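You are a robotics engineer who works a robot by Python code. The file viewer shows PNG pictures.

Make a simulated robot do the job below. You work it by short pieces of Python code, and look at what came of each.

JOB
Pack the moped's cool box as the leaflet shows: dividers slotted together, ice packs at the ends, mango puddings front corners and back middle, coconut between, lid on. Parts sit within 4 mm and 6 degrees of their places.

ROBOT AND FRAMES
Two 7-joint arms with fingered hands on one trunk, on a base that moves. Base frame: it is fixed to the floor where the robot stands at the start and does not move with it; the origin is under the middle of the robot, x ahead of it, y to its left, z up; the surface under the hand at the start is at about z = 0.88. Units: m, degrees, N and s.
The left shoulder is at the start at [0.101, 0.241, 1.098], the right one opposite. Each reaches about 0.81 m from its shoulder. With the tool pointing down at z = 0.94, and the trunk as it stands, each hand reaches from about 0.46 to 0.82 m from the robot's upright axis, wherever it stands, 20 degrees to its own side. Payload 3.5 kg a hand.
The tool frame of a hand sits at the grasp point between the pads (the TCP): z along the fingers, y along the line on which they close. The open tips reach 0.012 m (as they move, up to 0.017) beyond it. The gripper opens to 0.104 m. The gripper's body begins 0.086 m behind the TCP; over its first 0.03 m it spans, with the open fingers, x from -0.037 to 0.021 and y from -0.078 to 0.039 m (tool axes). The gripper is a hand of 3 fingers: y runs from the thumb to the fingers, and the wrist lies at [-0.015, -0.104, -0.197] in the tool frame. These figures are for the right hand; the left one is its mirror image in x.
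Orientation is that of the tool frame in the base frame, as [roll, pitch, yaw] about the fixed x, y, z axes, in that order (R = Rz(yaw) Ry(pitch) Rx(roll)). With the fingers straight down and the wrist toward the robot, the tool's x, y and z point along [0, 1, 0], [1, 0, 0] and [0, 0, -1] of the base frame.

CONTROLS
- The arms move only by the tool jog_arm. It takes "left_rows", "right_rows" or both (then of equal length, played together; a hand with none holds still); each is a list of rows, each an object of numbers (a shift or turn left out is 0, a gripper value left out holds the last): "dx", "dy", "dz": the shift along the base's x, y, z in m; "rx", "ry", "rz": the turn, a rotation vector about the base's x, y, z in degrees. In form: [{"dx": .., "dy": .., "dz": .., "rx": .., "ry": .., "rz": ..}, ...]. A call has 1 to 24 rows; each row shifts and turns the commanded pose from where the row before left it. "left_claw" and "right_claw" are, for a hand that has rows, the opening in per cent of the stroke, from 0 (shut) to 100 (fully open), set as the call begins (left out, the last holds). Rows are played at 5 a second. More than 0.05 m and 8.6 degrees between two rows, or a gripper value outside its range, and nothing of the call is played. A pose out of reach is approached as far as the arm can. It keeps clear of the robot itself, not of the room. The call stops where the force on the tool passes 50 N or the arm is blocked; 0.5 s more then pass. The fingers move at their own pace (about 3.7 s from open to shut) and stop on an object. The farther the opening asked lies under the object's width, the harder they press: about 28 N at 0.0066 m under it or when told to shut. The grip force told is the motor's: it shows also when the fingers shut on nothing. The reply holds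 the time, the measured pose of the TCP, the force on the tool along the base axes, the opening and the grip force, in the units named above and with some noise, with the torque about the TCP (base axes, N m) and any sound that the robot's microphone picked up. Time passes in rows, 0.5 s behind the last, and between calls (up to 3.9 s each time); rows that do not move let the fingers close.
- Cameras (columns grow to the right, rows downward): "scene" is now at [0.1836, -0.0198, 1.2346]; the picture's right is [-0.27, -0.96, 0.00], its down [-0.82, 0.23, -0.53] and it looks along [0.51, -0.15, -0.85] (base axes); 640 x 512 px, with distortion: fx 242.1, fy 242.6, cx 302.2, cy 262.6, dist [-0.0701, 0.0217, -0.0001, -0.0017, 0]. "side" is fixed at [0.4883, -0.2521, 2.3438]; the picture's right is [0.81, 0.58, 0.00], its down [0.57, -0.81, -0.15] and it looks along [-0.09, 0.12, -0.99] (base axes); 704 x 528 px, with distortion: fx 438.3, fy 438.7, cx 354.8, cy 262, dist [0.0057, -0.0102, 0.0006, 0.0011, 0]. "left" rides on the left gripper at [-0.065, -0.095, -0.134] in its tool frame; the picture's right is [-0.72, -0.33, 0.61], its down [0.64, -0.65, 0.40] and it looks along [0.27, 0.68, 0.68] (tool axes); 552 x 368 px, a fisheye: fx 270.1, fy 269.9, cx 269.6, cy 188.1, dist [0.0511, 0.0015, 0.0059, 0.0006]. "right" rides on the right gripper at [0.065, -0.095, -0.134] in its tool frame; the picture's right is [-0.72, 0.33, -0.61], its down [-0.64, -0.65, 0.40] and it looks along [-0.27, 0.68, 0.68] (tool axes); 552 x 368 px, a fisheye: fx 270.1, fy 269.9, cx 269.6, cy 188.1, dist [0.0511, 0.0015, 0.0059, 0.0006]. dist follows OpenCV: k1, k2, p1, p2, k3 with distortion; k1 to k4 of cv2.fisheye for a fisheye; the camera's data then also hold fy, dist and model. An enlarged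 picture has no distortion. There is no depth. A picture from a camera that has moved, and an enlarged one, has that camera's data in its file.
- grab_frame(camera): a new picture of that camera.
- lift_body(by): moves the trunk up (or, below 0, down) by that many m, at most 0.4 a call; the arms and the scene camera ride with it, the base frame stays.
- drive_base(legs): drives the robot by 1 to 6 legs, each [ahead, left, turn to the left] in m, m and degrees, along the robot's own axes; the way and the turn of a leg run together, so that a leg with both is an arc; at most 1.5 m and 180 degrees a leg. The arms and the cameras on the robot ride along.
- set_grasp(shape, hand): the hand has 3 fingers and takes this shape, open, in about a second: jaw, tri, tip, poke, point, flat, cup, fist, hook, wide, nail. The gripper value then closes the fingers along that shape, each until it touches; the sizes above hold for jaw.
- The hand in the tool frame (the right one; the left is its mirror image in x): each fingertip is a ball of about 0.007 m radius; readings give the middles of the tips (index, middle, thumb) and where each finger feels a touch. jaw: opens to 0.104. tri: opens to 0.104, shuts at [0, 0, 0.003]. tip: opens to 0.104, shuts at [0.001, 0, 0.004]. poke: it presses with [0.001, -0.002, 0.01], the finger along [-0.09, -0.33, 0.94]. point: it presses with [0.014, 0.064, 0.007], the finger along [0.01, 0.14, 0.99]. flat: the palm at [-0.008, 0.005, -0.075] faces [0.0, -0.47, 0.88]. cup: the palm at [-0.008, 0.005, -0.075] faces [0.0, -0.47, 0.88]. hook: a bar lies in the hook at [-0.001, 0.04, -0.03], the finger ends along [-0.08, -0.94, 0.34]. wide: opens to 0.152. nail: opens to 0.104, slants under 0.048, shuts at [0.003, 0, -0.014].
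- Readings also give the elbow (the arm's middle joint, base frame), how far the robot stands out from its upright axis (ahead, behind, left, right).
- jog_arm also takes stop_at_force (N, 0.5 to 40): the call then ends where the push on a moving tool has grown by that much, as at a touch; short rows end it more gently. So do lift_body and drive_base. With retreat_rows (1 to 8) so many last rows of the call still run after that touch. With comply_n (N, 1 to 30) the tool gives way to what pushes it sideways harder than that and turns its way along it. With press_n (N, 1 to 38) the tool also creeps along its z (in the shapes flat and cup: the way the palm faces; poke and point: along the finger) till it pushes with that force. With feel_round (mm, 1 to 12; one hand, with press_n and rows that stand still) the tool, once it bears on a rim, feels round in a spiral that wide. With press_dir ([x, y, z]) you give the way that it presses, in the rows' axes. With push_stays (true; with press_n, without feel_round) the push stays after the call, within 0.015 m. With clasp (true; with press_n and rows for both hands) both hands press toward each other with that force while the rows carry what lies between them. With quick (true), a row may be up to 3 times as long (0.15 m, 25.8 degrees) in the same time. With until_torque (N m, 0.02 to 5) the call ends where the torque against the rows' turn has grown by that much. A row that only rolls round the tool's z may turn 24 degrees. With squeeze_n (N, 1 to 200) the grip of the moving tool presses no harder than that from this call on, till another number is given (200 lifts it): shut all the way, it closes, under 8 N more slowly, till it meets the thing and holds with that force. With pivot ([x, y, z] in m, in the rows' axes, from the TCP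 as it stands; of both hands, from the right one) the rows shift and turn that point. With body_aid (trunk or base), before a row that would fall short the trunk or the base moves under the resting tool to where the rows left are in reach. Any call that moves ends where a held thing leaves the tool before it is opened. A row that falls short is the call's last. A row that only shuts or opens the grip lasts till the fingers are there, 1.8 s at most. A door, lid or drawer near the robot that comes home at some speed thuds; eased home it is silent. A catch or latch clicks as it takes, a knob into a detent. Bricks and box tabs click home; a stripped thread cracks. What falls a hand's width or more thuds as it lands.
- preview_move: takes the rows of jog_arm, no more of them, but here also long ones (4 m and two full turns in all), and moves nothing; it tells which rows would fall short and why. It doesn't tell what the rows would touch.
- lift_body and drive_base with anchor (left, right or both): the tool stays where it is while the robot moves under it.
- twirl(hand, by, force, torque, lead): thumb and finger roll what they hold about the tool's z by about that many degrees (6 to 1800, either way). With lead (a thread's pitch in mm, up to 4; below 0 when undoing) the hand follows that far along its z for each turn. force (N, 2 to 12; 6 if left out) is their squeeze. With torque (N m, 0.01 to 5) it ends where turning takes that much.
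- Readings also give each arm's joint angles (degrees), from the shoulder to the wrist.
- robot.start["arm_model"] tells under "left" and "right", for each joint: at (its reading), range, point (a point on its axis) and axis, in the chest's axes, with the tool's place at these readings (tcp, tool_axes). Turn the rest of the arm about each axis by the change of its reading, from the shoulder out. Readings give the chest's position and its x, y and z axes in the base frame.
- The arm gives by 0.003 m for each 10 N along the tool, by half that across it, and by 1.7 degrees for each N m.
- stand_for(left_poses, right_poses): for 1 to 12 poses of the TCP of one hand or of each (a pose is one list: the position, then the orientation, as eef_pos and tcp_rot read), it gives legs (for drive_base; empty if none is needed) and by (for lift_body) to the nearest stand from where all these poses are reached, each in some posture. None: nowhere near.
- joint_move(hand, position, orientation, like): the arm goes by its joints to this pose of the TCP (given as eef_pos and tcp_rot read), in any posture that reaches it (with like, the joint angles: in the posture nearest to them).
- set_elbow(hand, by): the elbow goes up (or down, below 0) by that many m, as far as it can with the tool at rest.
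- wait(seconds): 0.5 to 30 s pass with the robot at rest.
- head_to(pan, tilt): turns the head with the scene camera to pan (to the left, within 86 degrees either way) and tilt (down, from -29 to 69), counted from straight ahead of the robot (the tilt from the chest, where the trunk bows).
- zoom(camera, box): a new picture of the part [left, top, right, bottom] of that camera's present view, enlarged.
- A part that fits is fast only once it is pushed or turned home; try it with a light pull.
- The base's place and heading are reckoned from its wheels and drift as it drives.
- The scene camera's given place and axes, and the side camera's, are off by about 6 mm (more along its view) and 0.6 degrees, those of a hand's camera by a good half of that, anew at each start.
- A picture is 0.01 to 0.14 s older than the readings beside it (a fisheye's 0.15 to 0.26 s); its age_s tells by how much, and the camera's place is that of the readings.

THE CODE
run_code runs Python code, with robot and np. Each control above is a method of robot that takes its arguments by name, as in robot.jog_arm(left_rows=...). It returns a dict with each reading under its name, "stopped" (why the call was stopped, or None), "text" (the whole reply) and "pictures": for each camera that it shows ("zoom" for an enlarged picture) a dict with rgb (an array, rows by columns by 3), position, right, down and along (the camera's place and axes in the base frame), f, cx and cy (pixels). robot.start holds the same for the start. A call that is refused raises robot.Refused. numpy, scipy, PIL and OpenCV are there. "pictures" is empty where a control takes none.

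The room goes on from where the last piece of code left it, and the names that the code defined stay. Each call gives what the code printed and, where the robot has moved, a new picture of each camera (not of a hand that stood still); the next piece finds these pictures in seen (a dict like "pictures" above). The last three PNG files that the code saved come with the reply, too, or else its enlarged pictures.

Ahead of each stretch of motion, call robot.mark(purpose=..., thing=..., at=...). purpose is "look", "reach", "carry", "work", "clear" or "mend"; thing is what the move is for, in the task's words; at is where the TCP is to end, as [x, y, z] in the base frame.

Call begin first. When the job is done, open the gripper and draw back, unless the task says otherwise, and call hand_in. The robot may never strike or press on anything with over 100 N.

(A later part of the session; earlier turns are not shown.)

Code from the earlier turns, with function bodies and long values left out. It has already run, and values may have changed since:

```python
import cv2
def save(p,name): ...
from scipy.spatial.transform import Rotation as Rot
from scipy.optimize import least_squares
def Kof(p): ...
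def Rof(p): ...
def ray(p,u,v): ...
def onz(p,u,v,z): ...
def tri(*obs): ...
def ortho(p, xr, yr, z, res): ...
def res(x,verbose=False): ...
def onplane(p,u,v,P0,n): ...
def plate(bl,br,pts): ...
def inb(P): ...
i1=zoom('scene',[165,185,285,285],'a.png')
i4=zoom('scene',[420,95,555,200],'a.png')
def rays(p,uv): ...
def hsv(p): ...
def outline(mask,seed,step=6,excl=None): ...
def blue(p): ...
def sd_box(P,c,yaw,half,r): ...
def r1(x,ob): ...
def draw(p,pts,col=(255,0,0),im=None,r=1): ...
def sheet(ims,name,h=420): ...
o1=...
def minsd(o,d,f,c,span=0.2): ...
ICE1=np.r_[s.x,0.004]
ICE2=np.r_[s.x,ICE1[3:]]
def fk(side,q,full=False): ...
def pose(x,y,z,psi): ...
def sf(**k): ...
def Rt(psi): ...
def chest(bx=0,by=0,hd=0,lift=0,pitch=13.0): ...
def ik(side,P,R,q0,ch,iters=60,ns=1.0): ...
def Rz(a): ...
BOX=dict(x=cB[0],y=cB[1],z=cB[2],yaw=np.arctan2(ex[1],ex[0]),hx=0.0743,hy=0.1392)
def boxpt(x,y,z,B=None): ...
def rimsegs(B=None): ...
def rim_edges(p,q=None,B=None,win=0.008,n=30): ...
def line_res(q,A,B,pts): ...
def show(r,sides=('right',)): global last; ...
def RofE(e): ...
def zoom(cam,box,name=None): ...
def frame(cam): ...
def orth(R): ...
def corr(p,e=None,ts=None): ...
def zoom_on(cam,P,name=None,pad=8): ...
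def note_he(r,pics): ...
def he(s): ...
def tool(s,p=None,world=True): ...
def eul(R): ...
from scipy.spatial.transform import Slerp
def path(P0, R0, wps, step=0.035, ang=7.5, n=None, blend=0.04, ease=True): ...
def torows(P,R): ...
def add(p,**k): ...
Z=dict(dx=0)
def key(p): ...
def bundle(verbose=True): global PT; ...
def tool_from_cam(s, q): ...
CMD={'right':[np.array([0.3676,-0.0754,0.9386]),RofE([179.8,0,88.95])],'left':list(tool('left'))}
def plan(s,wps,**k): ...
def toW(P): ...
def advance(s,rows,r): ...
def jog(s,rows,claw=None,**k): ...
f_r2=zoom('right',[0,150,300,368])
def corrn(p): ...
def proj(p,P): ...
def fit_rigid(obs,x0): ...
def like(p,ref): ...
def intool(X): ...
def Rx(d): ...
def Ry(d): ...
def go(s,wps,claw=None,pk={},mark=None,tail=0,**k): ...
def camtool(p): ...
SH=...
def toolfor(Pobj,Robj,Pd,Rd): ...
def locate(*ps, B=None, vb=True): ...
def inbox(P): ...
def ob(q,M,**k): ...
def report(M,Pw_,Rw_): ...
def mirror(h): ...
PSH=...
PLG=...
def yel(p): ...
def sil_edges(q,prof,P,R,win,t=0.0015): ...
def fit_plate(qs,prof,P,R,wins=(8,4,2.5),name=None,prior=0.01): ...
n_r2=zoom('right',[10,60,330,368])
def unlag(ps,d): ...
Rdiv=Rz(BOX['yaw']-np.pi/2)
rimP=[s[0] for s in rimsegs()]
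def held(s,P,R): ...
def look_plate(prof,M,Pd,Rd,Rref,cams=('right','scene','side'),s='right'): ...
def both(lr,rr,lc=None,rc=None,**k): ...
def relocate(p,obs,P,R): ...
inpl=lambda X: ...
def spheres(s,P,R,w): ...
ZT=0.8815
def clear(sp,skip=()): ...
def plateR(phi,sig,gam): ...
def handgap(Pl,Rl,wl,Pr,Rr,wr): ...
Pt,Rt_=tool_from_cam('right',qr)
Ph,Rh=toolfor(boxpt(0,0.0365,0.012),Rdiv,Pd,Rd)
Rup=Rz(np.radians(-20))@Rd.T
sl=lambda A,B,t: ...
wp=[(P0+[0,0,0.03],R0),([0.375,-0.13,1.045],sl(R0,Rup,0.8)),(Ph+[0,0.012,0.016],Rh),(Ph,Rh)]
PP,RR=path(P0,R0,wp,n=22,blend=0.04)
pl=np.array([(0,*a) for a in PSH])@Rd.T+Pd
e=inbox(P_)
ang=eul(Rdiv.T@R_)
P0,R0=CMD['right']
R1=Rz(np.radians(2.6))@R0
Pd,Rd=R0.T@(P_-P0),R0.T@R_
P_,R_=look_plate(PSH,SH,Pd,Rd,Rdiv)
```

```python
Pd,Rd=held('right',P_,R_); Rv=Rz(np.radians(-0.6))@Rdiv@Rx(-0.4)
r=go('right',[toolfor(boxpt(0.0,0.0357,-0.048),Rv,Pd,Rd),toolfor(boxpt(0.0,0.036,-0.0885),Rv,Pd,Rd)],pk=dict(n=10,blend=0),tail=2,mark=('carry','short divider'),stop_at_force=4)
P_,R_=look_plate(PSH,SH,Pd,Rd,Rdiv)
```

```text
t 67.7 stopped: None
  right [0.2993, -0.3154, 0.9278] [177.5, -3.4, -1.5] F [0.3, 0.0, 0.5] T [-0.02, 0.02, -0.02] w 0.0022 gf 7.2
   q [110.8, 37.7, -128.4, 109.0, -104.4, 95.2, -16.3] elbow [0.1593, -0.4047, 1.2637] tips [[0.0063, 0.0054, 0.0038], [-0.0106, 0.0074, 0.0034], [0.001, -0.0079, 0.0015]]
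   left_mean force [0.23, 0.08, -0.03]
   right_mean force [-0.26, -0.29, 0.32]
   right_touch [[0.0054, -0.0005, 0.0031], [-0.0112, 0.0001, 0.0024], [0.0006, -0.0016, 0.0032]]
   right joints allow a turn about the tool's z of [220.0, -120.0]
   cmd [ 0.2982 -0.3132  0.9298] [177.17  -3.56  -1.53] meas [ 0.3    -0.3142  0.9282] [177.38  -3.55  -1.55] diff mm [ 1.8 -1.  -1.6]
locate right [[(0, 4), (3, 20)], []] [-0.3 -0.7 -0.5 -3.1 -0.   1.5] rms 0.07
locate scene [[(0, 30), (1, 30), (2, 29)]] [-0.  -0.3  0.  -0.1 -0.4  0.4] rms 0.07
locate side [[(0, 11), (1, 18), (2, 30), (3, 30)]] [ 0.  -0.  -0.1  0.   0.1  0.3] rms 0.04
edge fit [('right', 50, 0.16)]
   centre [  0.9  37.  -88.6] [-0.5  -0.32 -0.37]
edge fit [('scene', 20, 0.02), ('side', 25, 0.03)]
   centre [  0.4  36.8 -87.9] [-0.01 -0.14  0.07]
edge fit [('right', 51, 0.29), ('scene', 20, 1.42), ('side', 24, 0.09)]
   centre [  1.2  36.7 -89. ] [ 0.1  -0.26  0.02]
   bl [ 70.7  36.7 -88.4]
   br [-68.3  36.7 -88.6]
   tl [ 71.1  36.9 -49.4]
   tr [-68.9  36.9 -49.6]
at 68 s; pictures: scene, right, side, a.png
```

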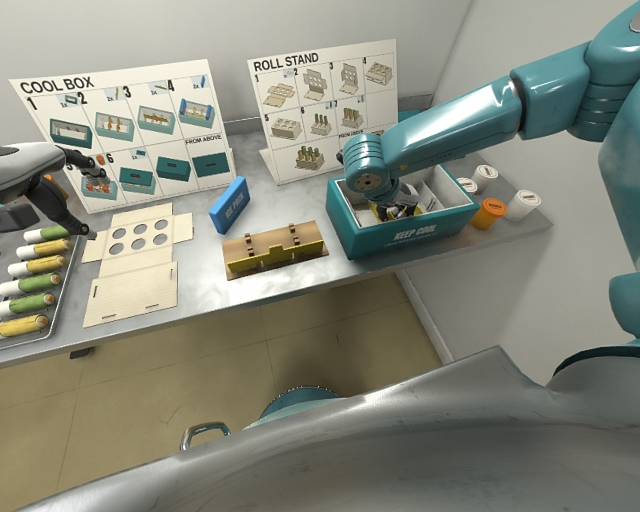

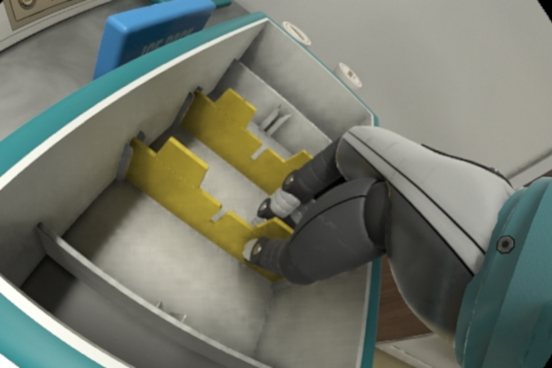

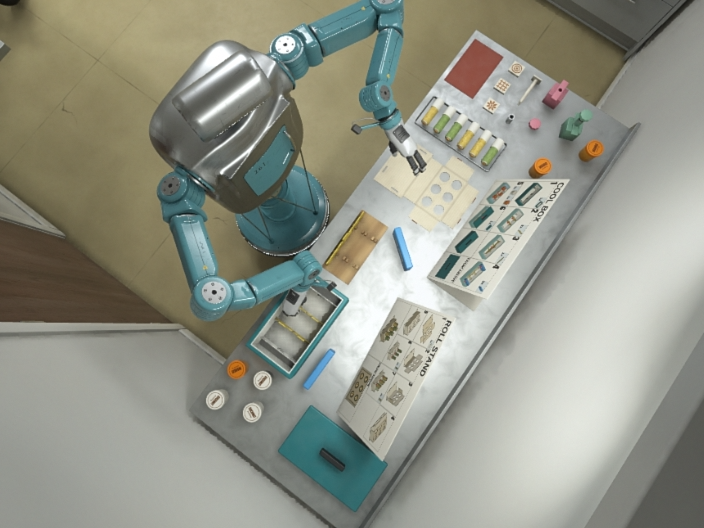

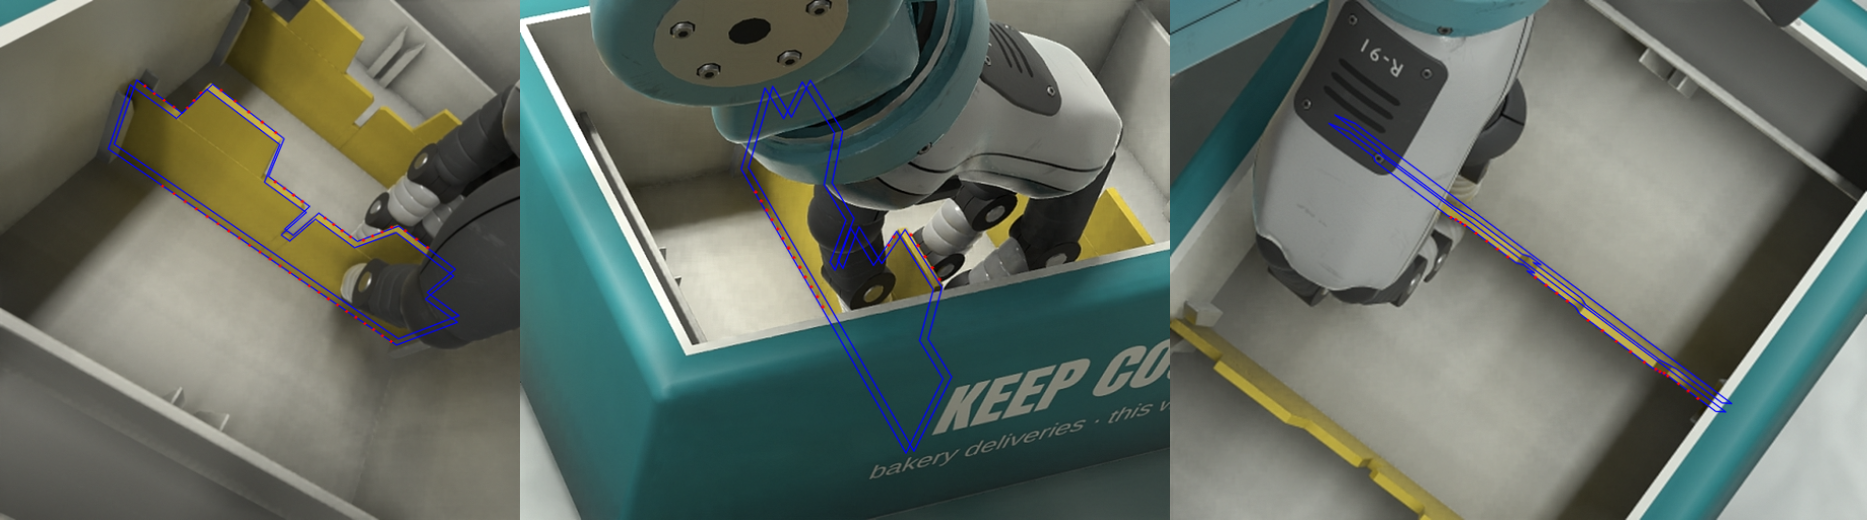

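```python
LG=dict(tl=(0,0.107,0.0395),tr=(0,-0.107,0.0395),bl=(0,0.107,0),br=(0,-0.107,0),T1=(0,0.013,0.0595),T2=(0,-0.013,0.0595))
Pl0=np.array([0.289,-0.039,0.8855]); Rl0=Rz(np.radians(1.0)); pts=np.array([(0,*a) for a in PLG])@Rl0.T+Pl0
t_s=zoom_on('scene',pts,pad=10); t_d=zoom_on('side',pts,pad=10)
Pl0,Rl0=fit_plate([corrn(t_s),corrn(t_d)],PLG,Pl0,Rl0,wins=(20,12,6,3),name='a.png'); print(Pl0,eul(Rl0))
```

```text
edge fit [('scene', 50, 0.03), ('side', 89, 0.04)]
[ 0.2903 -0.0428  0.8866] [-0.02  0.09  0.65]
at 68 s; pictures: a.png
```

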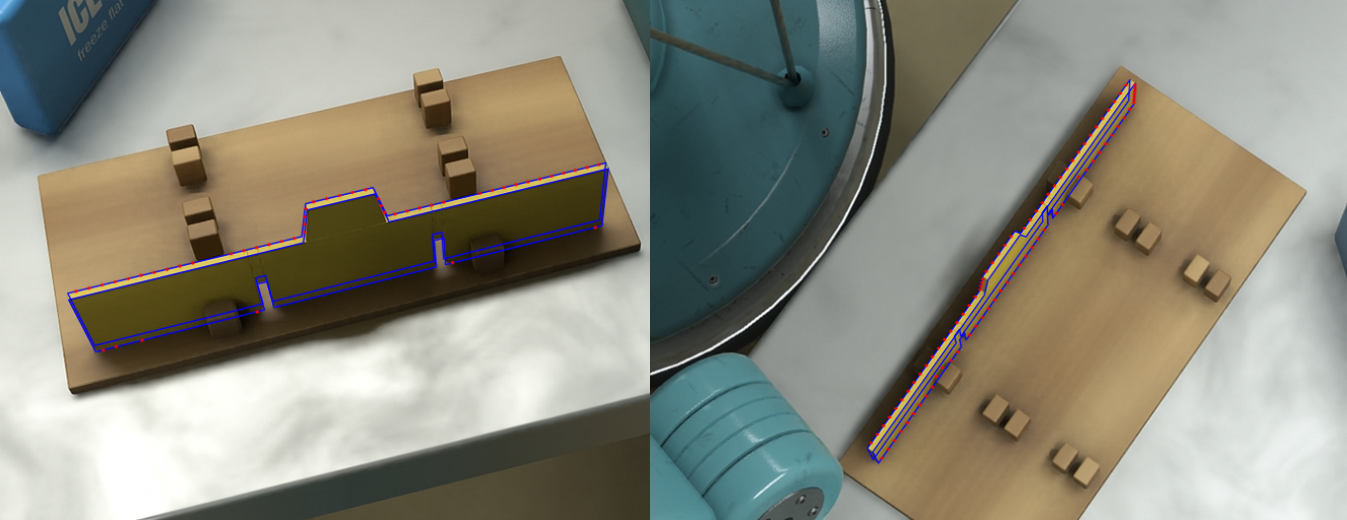

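```python
P0,R0=CMD['right']; Rg=Rt(88); g=np.array([0.2925,-0.040,0.930])
robot.mark(purpose='clear',thing='short divider',at=list(P0+[0,0,0.08]))
r=jog('right',[Z],claw=15)
r=go('right',[(P0+[0.002,0,0.085],R0),([0.32,-0.19,1.04],Rt(50)),(g+[0,-0.005,0.085],Rg),(g+[0,0,0.04],Rg),(g,Rg)],pk=dict(n=20,blend=0.04),tail=1,mark=('reach','long divider'))
j_r=zoom('right',[60,110,400,368]); q=camtool(j_r); Pd,Rd=fit_plate([q],PLG,*held('right',Pl0,Rl0),wins=(14,8,4,2.5),name='a.png'); print('tcp in plate',-Rd.T@Pd,eul(Rd.T))
```

```text
t 69.1 stopped: None
  right [0.2992, -0.3154, 0.9278] [177.5, -3.4, -1.5] F [-1.2, 0.3, -0.5] T [-0.02, -0.02, -0.01] w 0.0161 gf 0.0
   q [110.8, 37.7, -128.4, 109.1, -104.4, 95.1, -16.3] elbow [0.1566, -0.4096, 1.2653] tips [[0.0061, 0.0143, 0.0038], [-0.0107, 0.0141, 0.0039], [-0.0003, -0.0144, 0.0035]]
   left_mean force [-0.04, 0.06, 0.04]
   right_mean force [-0.15, -0.17, 0.47]
   right joints allow a turn about the tool's z of [220.0, -120.0]
   cmd [ 0.2982 -0.3132  0.9298] [177.17  -3.56  -1.53] meas [ 0.2998 -0.3142  0.9282] [177.39  -3.56  -1.53] diff mm [ 1.6 -1.  -1.7]
t 73.8 stopped: None
  right [0.2947, -0.0427, 0.9273] [-179.7, 0.0, 88.0] F [-0.4, -0.1, 0.4] T [-0.02, 0.02, 0.0] w 0.0166 gf 0.1
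   q [108.6, 14.4, -121.8, 116.8, -129.9, 72.1, -62.3] elbow [0.1999, -0.2939, 1.2654] tips [[0.0056, 0.0154, 0.0041], [-0.0107, 0.0141, 0.0039], [-0.0008, -0.0161, 0.0023]]
   right joints allow a turn about the tool's z of [280.0, -60.0]
   cmd [ 0.2925 -0.04    0.93  ] [-180.   -0.   88.] meas [ 0.2941 -0.0421  0.9266] [-179.56    0.08   88.02] diff mm [ 1.6 -2.1 -3.4]
   (cmd reset)
edge fit [('right', 39, 0.01)]
tcp in plate [0.0028 0.0021 0.0427] [-179.56   -0.07   87.47]
at 74 s; pictures: scene, right, side, a.png
```

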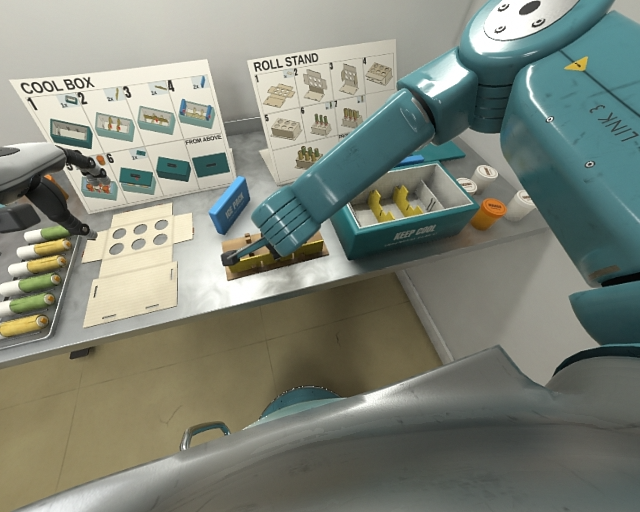

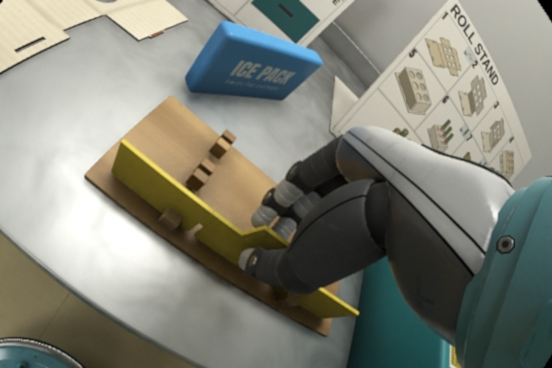

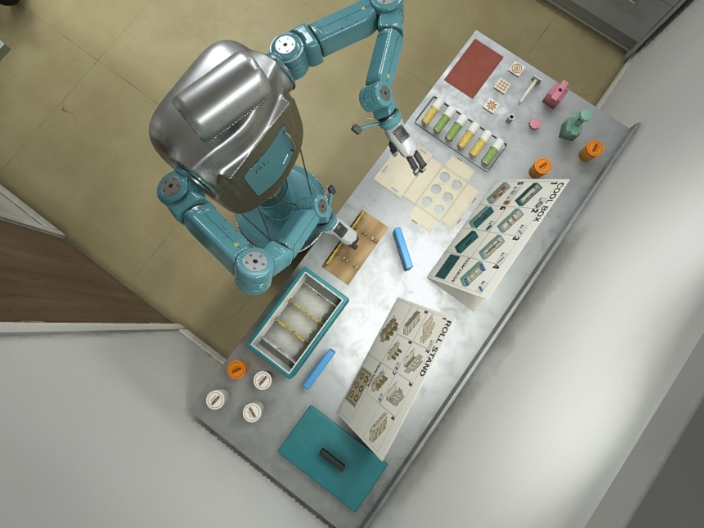

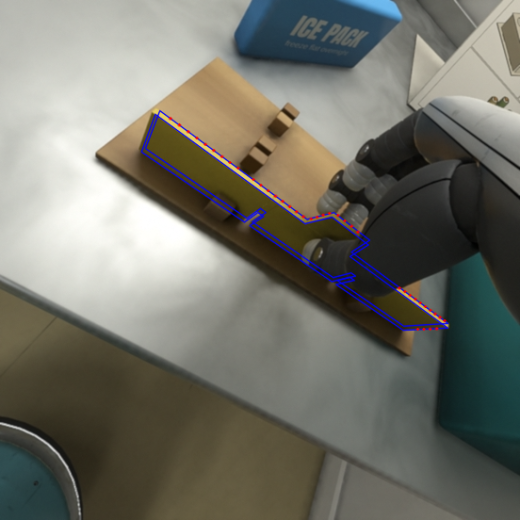

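```python
r=jog('right',[dict(dx=-0.0013)]+[Z]*4,claw=0,squeeze_n=7)
assert all(t is not None for t in last['right_touch'])
robot.mark(purpose='carry',thing='long divider',at=list(CMD['right'][0]+[0,0,0.03]))
r=jog('right',[dict(dz=0.004),dict(dz=0.007),dict(dz=0.008),dict(dz=0.007),dict(dz=0.004)])
j_r=zoom('right',[60,110,400,368],'b.png'); q=camtool(j_r); Pd,Rd=fit_plate([q],PLG,Pd,Rd,wins=(20,14,8,4,2.5),name='a.png'); print('tcp in plate',-Rd.T@Pd,eul(Rd.T))
```

```text
t 75.2 stopped: None
  right [0.2934, -0.041, 0.9273] [-179.7, 0.0, 88.0] F [0.6, 0.1, 1.0] T [-0.01, -0.04, -0.02] w 0.0014 gf 7.3
   q [108.7, 14.4, -121.7, 117.0, -129.8, 72.2, -62.2] elbow [0.1999, -0.2939, 1.2654] tips [[0.006, 0.0064, 0.0036], [-0.011, 0.0068, 0.0043], [-0.0007, -0.0078, 0.0016]]
   left_mean force [0.1, -0.07, -0.05]
   right_mean force [0.1, 0.03, 0.13]
   right_touch [[0.0062, 0.0012, 0.004], [-0.0111, 0.0029, 0.0028], [0.0009, -0.0021, 0.0026]]
   right joints allow a turn about the tool's z of [280.0, -60.0]
   cmd [ 0.2928 -0.0421  0.9266] [-179.56    0.08   88.02] meas [ 0.2931 -0.0411  0.9274] [-179.6     0.17   88.12] diff mm [0.3 1.  0.9]
t 76.6 stopped: None
  right [0.293, -0.0418, 0.9583] [-179.7, 0.0, 88.0] F [0.2, -0.5, -1.1] T [0.01, 0.04, 0.04] w 0.0004 gf 7.4
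   q [112.4, 15.8, -119.0, 118.8, -125.3, 73.1, -64.5] elbow [0.1942, -0.2995, 1.2907] tips [[0.0041, 0.0057, 0.0034], [-0.011, 0.0068, 0.0043], [-0.0002, -0.0079, 0.0027]]
   right_touch [[0.0055, 0.0003, 0.004], [-0.0113, 0.0012, 0.0032], [-0.0003, -0.002, 0.003]]
   right joints allow a turn about the tool's z of [280.0, -60.0]
   cmd [ 0.2928 -0.0421  0.9566] [-179.56    0.08   88.02] meas [ 0.2926 -0.0412  0.9577] [-179.63    0.01   88.05] diff mm [-0.2  0.8  1.1]
edge fit [('right', 68, 0.24)]
tcp in plate [0.     0.0016 0.0416] [175.06  -0.72  87.84]
at 77 s; pictures: scene, right, side, b.png, a.png
```

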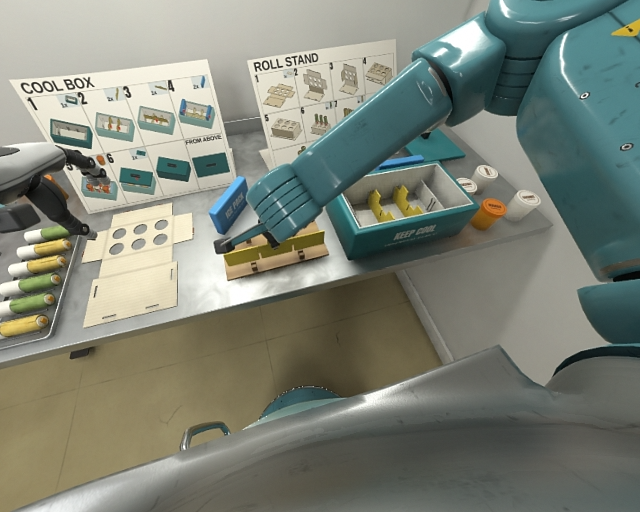

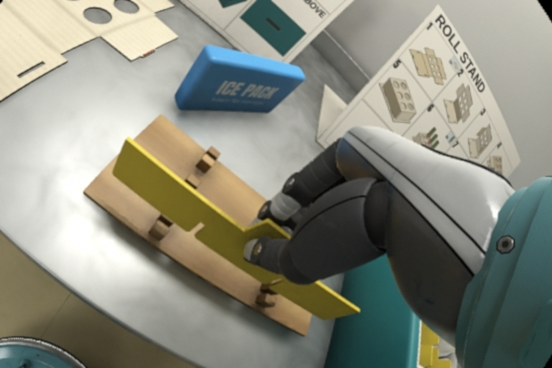

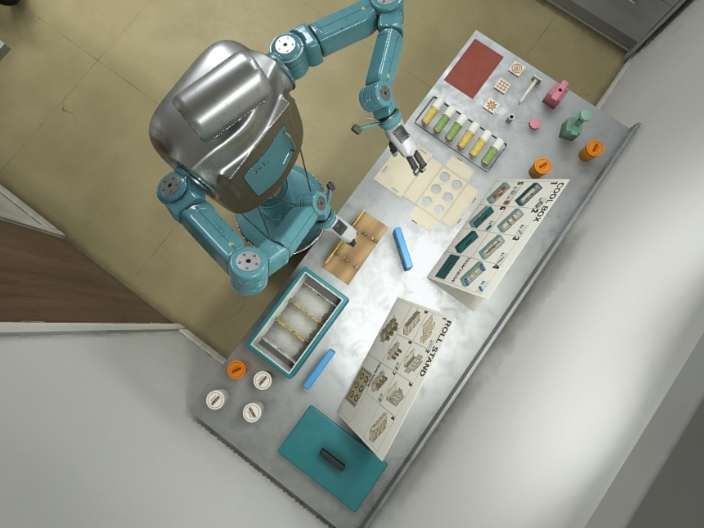

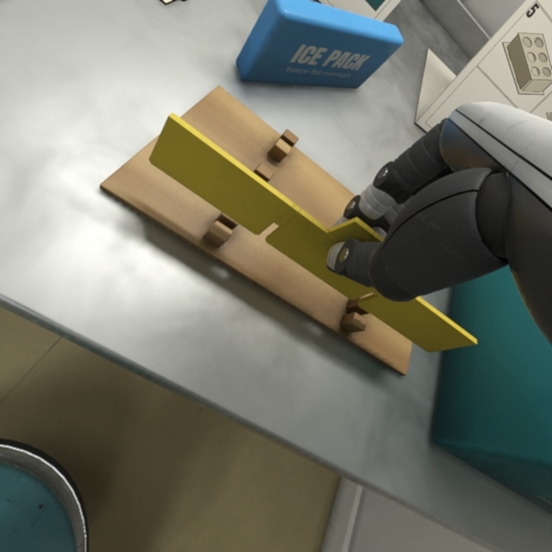

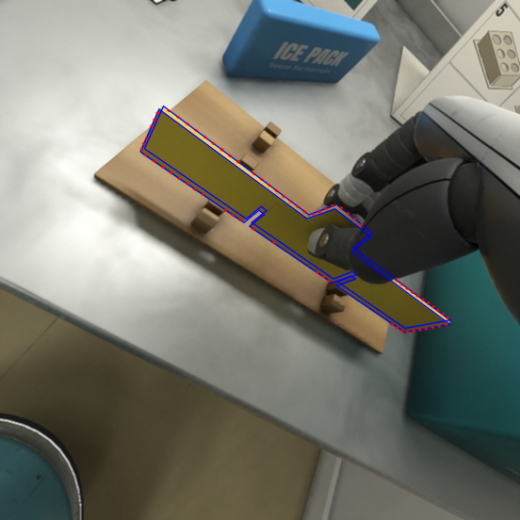

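```python
Rlg=Rz(BOX['yaw']); Ph,Rh=toolfor(boxpt(0,0,-0.028),Rlg,Pd,Rd); print(Ph,eul(Rh))
P0,R0=CMD['right']; wp=[(P0+[0.01,0,0.092],R0),([0.345,-0.2,1.052],Rh),([Ph[0],Ph[1],1.05],Rh),(Ph,Rh)]
PP,RR=path(P0,R0,wp,n=22,blend=0.04); pl=np.array([(0,s,0) for s in np.linspace(-0.107,0.107,30)])@Rd.T+Pd
def wallgap(c,r):
    L=np.array([inbox(x) for x in c]); W=[([0.079,0],[0.0075,0.151]),([-0.079,0],[0.0075,0.151]),([0,0.1435],[0.0865,0.0075]),([0,-0.1435],[0.0865,0.0075])]
    d=np.min([sd_box(L,np.array([*a,-0.05]),0,[*b,0.05],0.0005)-r for a,b in W],0); return round(float(d.min()),4),int(d.argmin())
print([wallgap(pl@r_.as_matrix().T+p,0)[0] for p,r_ in zip(PP,RR)]); print(wallgap(*spheres('right',Ph-[0,0,0.061],Rh,0.016)))
r=go('right',wp,pk=dict(n=22,blend=0.04),tail=2,mark=('carry','long divider'))
P_,R_=look_plate(PLG,LG,Pd,Rd,Rlg)
```

```text
[ 0.3322 -0.3488  0.9964] [175.06  -0.72  87.2 ]
[0.0478, 0.0478, 0.0479, 0.0479, 0.0487, 0.0463, 0.0338, 0.0262, 0.0263, 0.0265, 0.0268, 0.0271, 0.0274, 0.0274, 0.0271, 0.0268, 0.0265, 0.0262, 0.0267, 0.0317, 0.0295, 0.029, 0.029]
(0.0163, 4)
t 81.5 stopped: None
  right [0.3316, -0.3481, 0.9975] [174.8, -0.7, 87.6] F [1.0, -0.2, -0.4] T [0.0, 0.01, 0.0] w 0.0002 gf 7.0
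   q [120.9, 77.3, -124.8, 123.2, -129.3, 52.3, -116.2] elbow [-0.0059, -0.5329, 1.2441] tips [[0.0041, 0.0057, 0.0034], [-0.011, 0.0068, 0.0043], [-0.0002, -0.0079, 0.0027]]
   left_mean force [0.16, -0.28, -0.72]
   right_mean force [0.54, 0.17, -0.48]
   right_touch [[0.0052, -0.0003, 0.0036], [-0.011, 0.001, 0.0034], [0.0004, -0.0021, 0.0028]]
   right joints allow a turn about the tool's z of [320.0, -30.0]
   cmd [ 0.3322 -0.3488  0.9964] [175.06  -0.72  87.2 ] meas [ 0.3316 -0.3483  0.9969] [174.81  -0.74  87.54] diff mm [-0.6  0.6  0.6]
locate right [[(0, 30), (1, 24), (3, 16)], [(0, 4), (1, 21), (2, 30), (3, 14)]] [ 0.8 -2.9 -1.  -1.9 -0.2 -0.7] rms 0.08
locate scene [[(0, 30), (1, 30), (2, 25), (3, 19)]] [-0.1 -0.2  0.2 -0.1 -0.4  0.2] rms 0.07
locate side [[(0, 30), (1, 22), (2, 30), (3, 30)]] [ 0.  -0.   0.  -0.   0.1  0.2] rms 0.05
edge fit [('right', 83, 0.03)]
   centre [  0.7   0.7 -25.9] [ 0.24 -0.24  1.13]
edge fit [('scene', 76, 0.04), ('side', 58, 0.03)]
   centre [  0.8   0.4 -26.6] [-0.    0.1   1.01]
edge fit [('right', 84, 0.26), ('scene', 75, 0.24), ('side', 58, 0.05)]
   centre [  0.9   0.5 -26.4] [0.04 0.06 1.01]
   bl [ -1.  107.5 -26.4]
   br [   2.8 -106.5  -26.5]
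   tl [ -1.  107.5  13.1]
   tr [   2.8 -106.5   13. ]
at 82 s; pictures: scene, right, side, a.png
```

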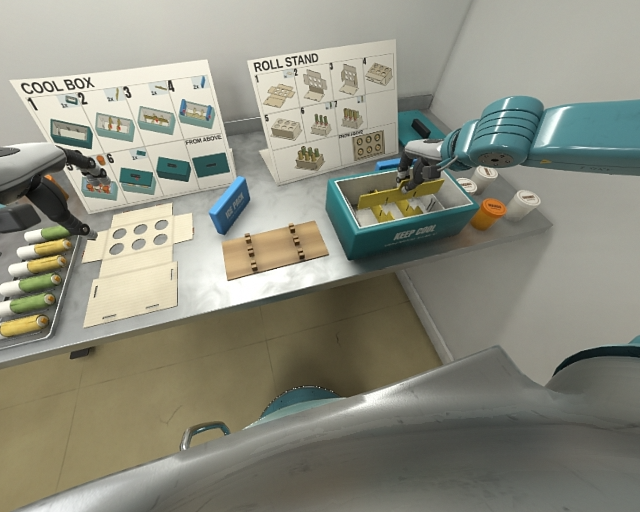

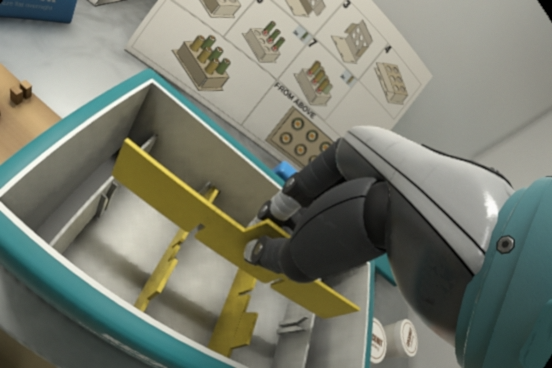

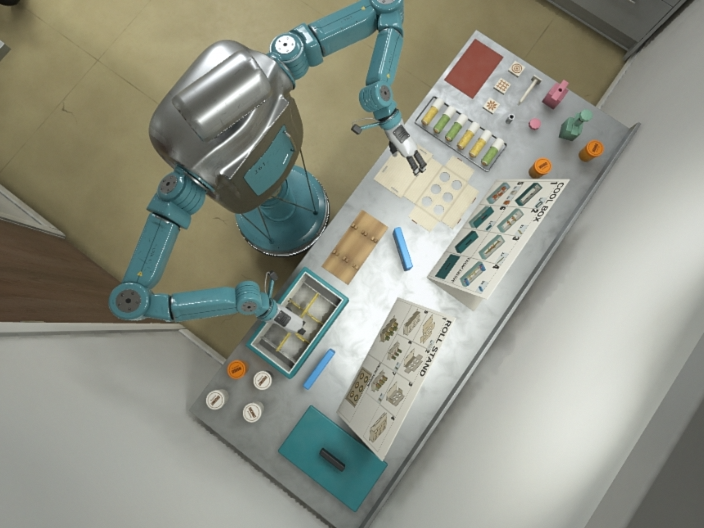

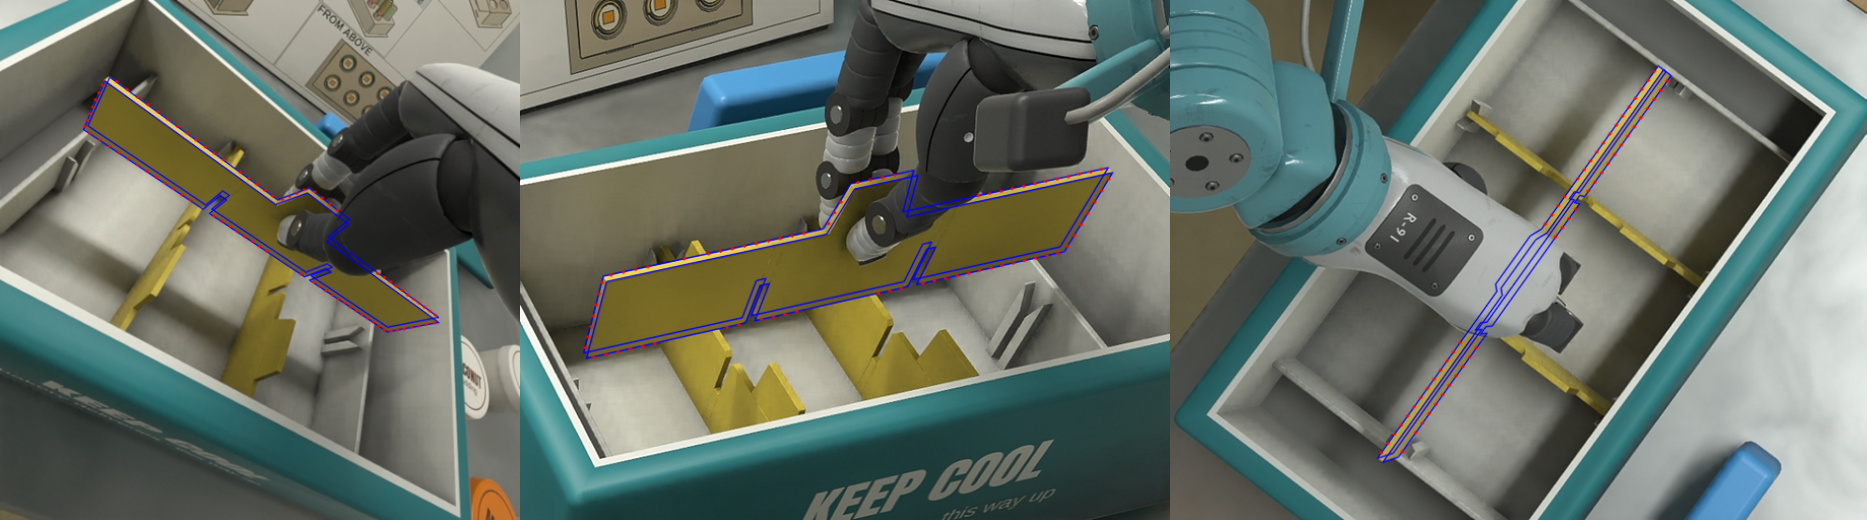

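```python
Pd,Rd=held('right',P_,R_)
r=go('right',[toolfor(boxpt(0.0004,0,-0.038),Rlg,Pd,Rd),toolfor(boxpt(0.0004,0,-0.0885),Rlg,Pd,Rd)],pk=dict(n=16,blend=0),tail=2,mark=('carry','long divider'),stop_at_force=4)
P_,R_=look_plate(PLG,LG,Pd,Rd,Rlg)
```

```text
t 85.3 stopped: None
  right [0.3303, -0.349, 0.9372] [174.8, -0.8, 86.2] F [0.3, 0.5, -0.6] T [0.02, -0.01, -0.01] w 0.0002 gf 6.9
   q [106.8, 75.3, -121.9, 120.8, -142.5, 48.2, -106.2] elbow [0.0095, -0.527, 1.2222] tips [[0.0041, 0.0057, 0.0034], [-0.011, 0.0068, 0.0043], [-0.0002, -0.0079, 0.0027]]
   left_mean force [-0.06, 0.15, -0.67]
   right_mean force [-0.02, 0.21, -0.58]
   right_touch [[0.0046, 0.0002, 0.0037], [-0.0102, 0.0015, 0.0028], [0.0003, -0.0023, 0.0028]]
   right joints allow a turn about the tool's z of [320.0, -20.0]
   cmd [ 0.3317 -0.3493  0.9343] [175.    -0.68  86.19] meas [ 0.3312 -0.3483  0.9366] [174.75  -0.77  86.31] diff mm [-0.5  1.   2.3]
locate right [[(1, 14), (3, 14)], [(1, 16), (3, 7)]] [ 0.4 -0.2 -0.6  0.1  0.6  0.4] rms 0.05
locate scene [[(0, 30), (1, 30), (3, 24)]] [-0.  -0.2  0.2 -0.1 -0.3  0.4] rms 0.07
locate side [[(0, 30), (1, 22), (2, 30), (3, 30)]] [ 0.  -0.   0.  -0.   0.1  0.2] rms 0.05
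edge fit [('right', 36, 0.07)]
   centre [  0.4  -3.  -89.6] [-2.01  0.95 -1.78]
edge fit [('scene', 39, 0.15), ('side', 30, 0.05)]
   centre [ -4.8  -2.2 -87.9] [-0.05  6.76 -0.17]
edge fit [('right', 39, 0.21), ('scene', 34, 0.21), ('side', 31, 0.01)]
   centre [ -0.2  -0.5 -88. ] [-0.05 -0.21 -0.16]
   bl [  0.1 106.5 -88.1]
   br [  -0.5 -107.5  -87.9]
   tl [ -0.1 106.5 -48.6]
   tr [  -0.7 -107.5  -48.4]
at 85 s; pictures: scene, right, side, a.png
```

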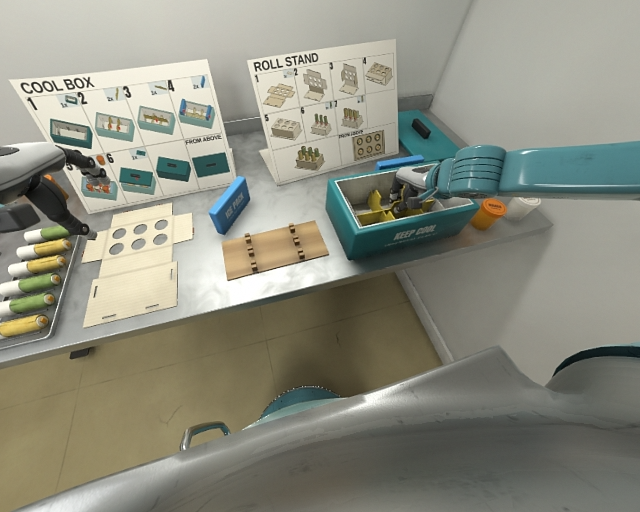

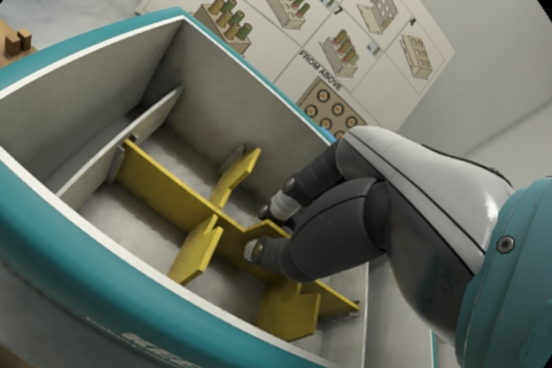

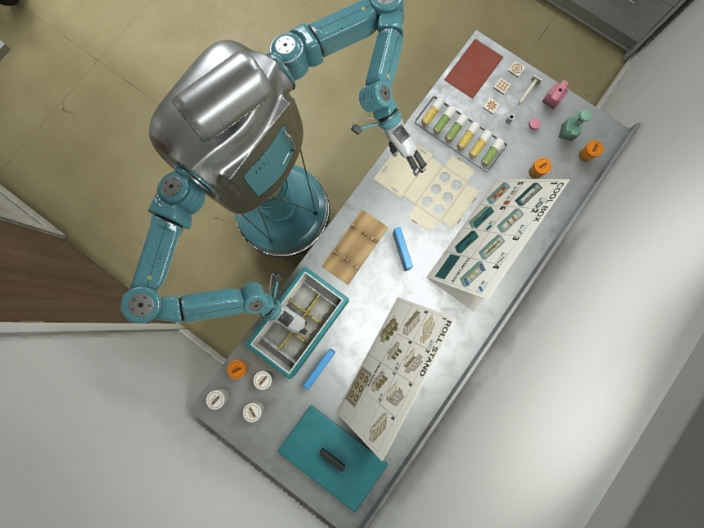

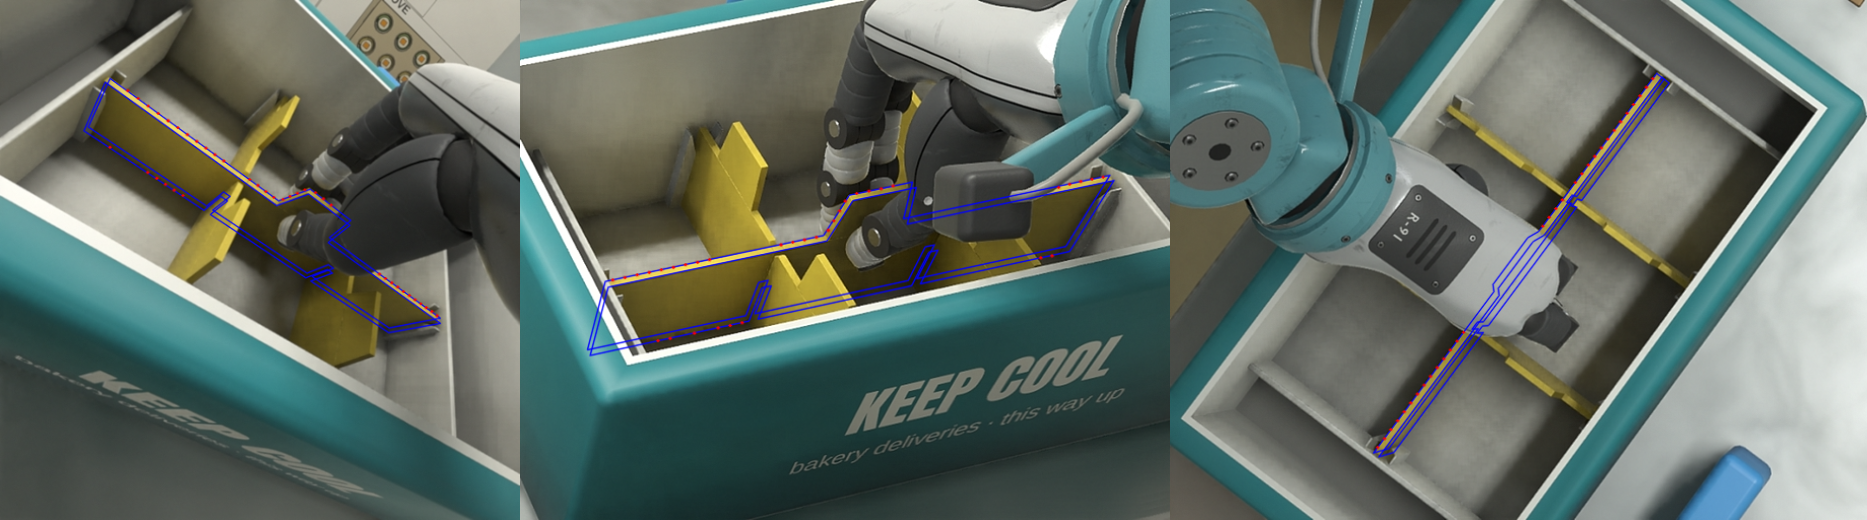

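```python
robot.mark(purpose='work',thing='long divider',at=list(CMD['right'][0]-[0,0,0.003]))
r=jog('right',[dict(dz=-0.001)]*3,stop_at_force=3)
u_d=zoom('side',[290,340,352,396]); u_d1=zoom('side',[372,218,442,280]); u_s1=zoom('scene',[195,168,275,242]); locate(zoom_on('scene',rimP))
c=o1[0][1]; c=c[~((c[:,0]>235)&(c[:,1]>205)&(c[:,0]+c[:,1]*0.67>560))]; c=np.r_[c,[[289,490],[340,416],[400,326],[450,252],[479,208],[260,489]]]
def bluepts(p,P):
    q=corrn(p); m=blue(p); uv=proj(q,P)[0]; c=outline(m,uv); V=hsv(p)[...,2]*m; Vm=cv2.dilate(V.astype(np.uint8),np.ones((7,7),np.uint8)); Vo=cv2.erode(np.where(m,255,hsv(p)[...,2]).astype(np.uint8),np.ones((5,5),np.uint8))
    k=(Vm[c[:,1].astype(int),c[:,0].astype(int)]>135)&(Vo[c[:,1].astype(int),c[:,0].astype(int)]>85); return q,c[k]
A=[bluepts(u_d1,[0.465,0.036,0.957]),bluepts(u_s1,[0.465,0.036,0.957])]; B=[bluepts(u_d,[0.469,-0.43,0.957]),bluepts(n_r2,[0.469,-0.43,0.957]),bluepts(f_r2,[0.469,-0.43,0.957])]
obA=[rays(corrn(i1),c)]+[rays(*a) for a in A]; obB=[rays(*b) for b in B]+[rays(corrn(i4),outline(blue(i4),(250,350),excl=lambda u,v:v>440-(u-55)*0.21))]
s=least_squares(lambda x:np.r_[r1(np.r_[x[:3],x[6:]],obA),r1(np.r_[x[3:6],x[6:]],obB)],np.r_[0.465,0.036,ICE1[2],0.469,-0.431,ICE2[2],ICE1[3:]],x_scale=0.01,loss='cauchy')
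ICE1=np.r_[s.x[:3],s.x[6:]]; ICE2=s.x[3:]; print(ICE1,np.degrees(ICE1[2]),ICE2,np.degrees(ICE2[2]),np.median(np.abs(s.fun)),'top',ZT+2*ICE1[5])
sheet([draw(q,c,r=2) for q,c in A+B],'a.png',330)
```

```text
t 86.7 stopped: stopped in row 3 (right hand): the force on the tool changed by as much as was asked; the commanded pose now lies on the row's line, as far along as the tool got
  right [0.3304, -0.3489, 0.937] [174.7, -0.7, 86.2] F [-0.7, 0.0, 0.4] T [-0.02, 0.03, 0.01] w 0.0002 gf 6.8
   q [106.7, 75.2, -121.8, 120.7, -142.6, 48.1, -106.1] elbow [0.0095, -0.527, 1.2222] tips [[0.0041, 0.0057, 0.0034], [-0.011, 0.0068, 0.0043], [-0.0002, -0.0079, 0.0027]]
   right_touch [[0.0057, 0.0004, 0.0031], [-0.0109, 0.0009, 0.003], [0.0, -0.0011, 0.0035]]
   right joints allow a turn about the tool's z of [320.0, -20.0]
   stopped in row 3 (right hand) the force on the tool changed by as much as was asked; the commanded pose now lies on the row's line, as far along as the tool got
   cmd [ 0.3317 -0.3493  0.9313] [175.    -0.68  86.19] meas [ 0.3313 -0.3482  0.9364] [174.73  -0.76  86.31] diff mm [-0.5  1.1  5.1]
   (cmd reset)
locate scene [[(0, 30), (1, 30), (3, 24)]] [-0.1 -0.3  0.3 -0.2 -0.3  0.4] rms 0.07
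[ 0.4659  0.0354 -0.6606  0.069   0.011   0.0385  0.0046] -37.84960705173324 [ 0.47   -0.431   1.5615  0.069   0.011   0.0385  0.0046] 89.46613350635981 0.3047158505689509 top 0.9584000755990753
at 87 s; pictures: scene, side, a.png
```

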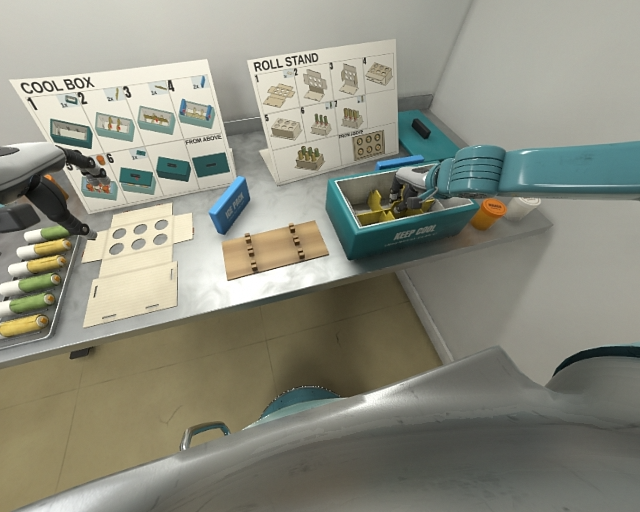

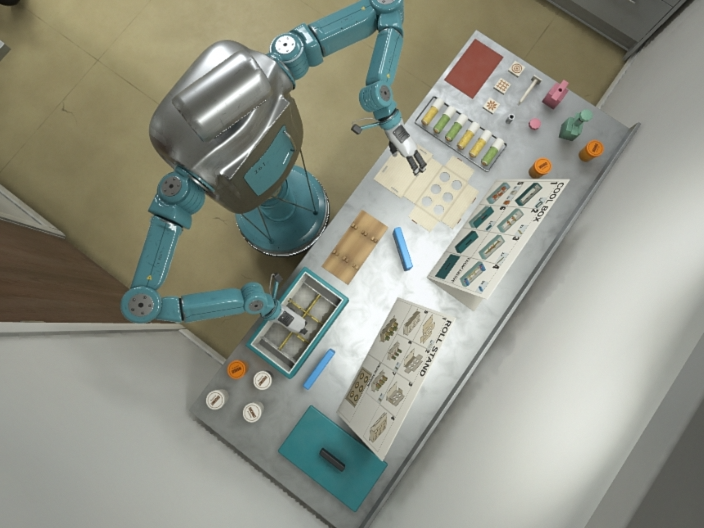

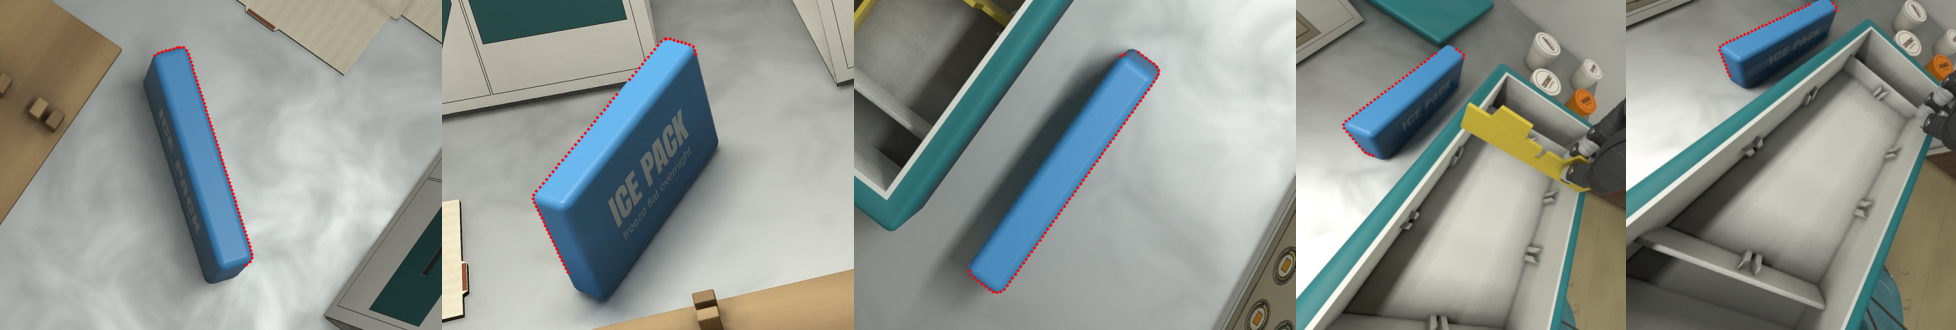

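```python
P0,R0=CMD['right']; Rg=Rt(89.0); g=np.array([0.471,-0.4285,0.9525])
print(wallgap(*spheres('right',g,Rg,0.025)),wallgap(*spheres('right',P0,R0,0.025)))
wp=[(P0+[0,0,0.075],R0),([0.40,-0.39,1.025],Rg),(g+[0.001,0,0.065],Rg),(g,Rg)]
rows=[Z,Z]+plan('right',wp,n=15,blend=0.04)+[Z]; pv=robot.preview_move(right_rows=rows)['text']; print(pv); assert pv.startswith('every')
robot.mark(purpose='reach',thing='ice pack',at=list(g))
r=jog('right',rows,claw=33)
j_r=zoom('right',[90,120,400,368],'a.png'); j_s=zoom_on('scene',rimP+[g+[0,0.07,0.04],g+[0,-0.07,0.04]],'b.png'); j_d=zoom_on('side',rimP+[g+[0.03,-0.08,0]],'c.png')
```

```text
(0.0045, 2) (0.013, 3)
every row is in reach
right fingertips at the last pose, as now bent (base frame): [[0.476, -0.425, 0.948], [0.478, -0.441, 0.948], [0.463, -0.429, 0.949]]
t 92.3 stopped: None
  right [0.473, -0.4287, 0.9522] [179.9, 0.0, 89.1] F [-0.1, 0.5, 0.4] T [-0.04, -0.02, 0.0] w 0.0331 gf 0.0
   q [102.1, 55.1, -114.4, 70.3, -93.6, 37.2, -158.0] elbow [0.1021, -0.4738, 1.2273] tips [[0.0056, 0.0237, 0.0032], [-0.0112, 0.0251, 0.0037], [-0.0011, -0.0254, 0.004]]
   right joints allow a turn about the tool's z of [100.0, 0.0]
   cmd [ 0.471  -0.4285  0.9525] [-180.   -0.   89.] meas [ 0.4727 -0.428   0.9512] [179.92  -0.1   89.2 ] diff mm [ 1.7  0.5 -1.3]
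at 92 s; pictures: scene, right, side, a.png, b.png, c.png
```

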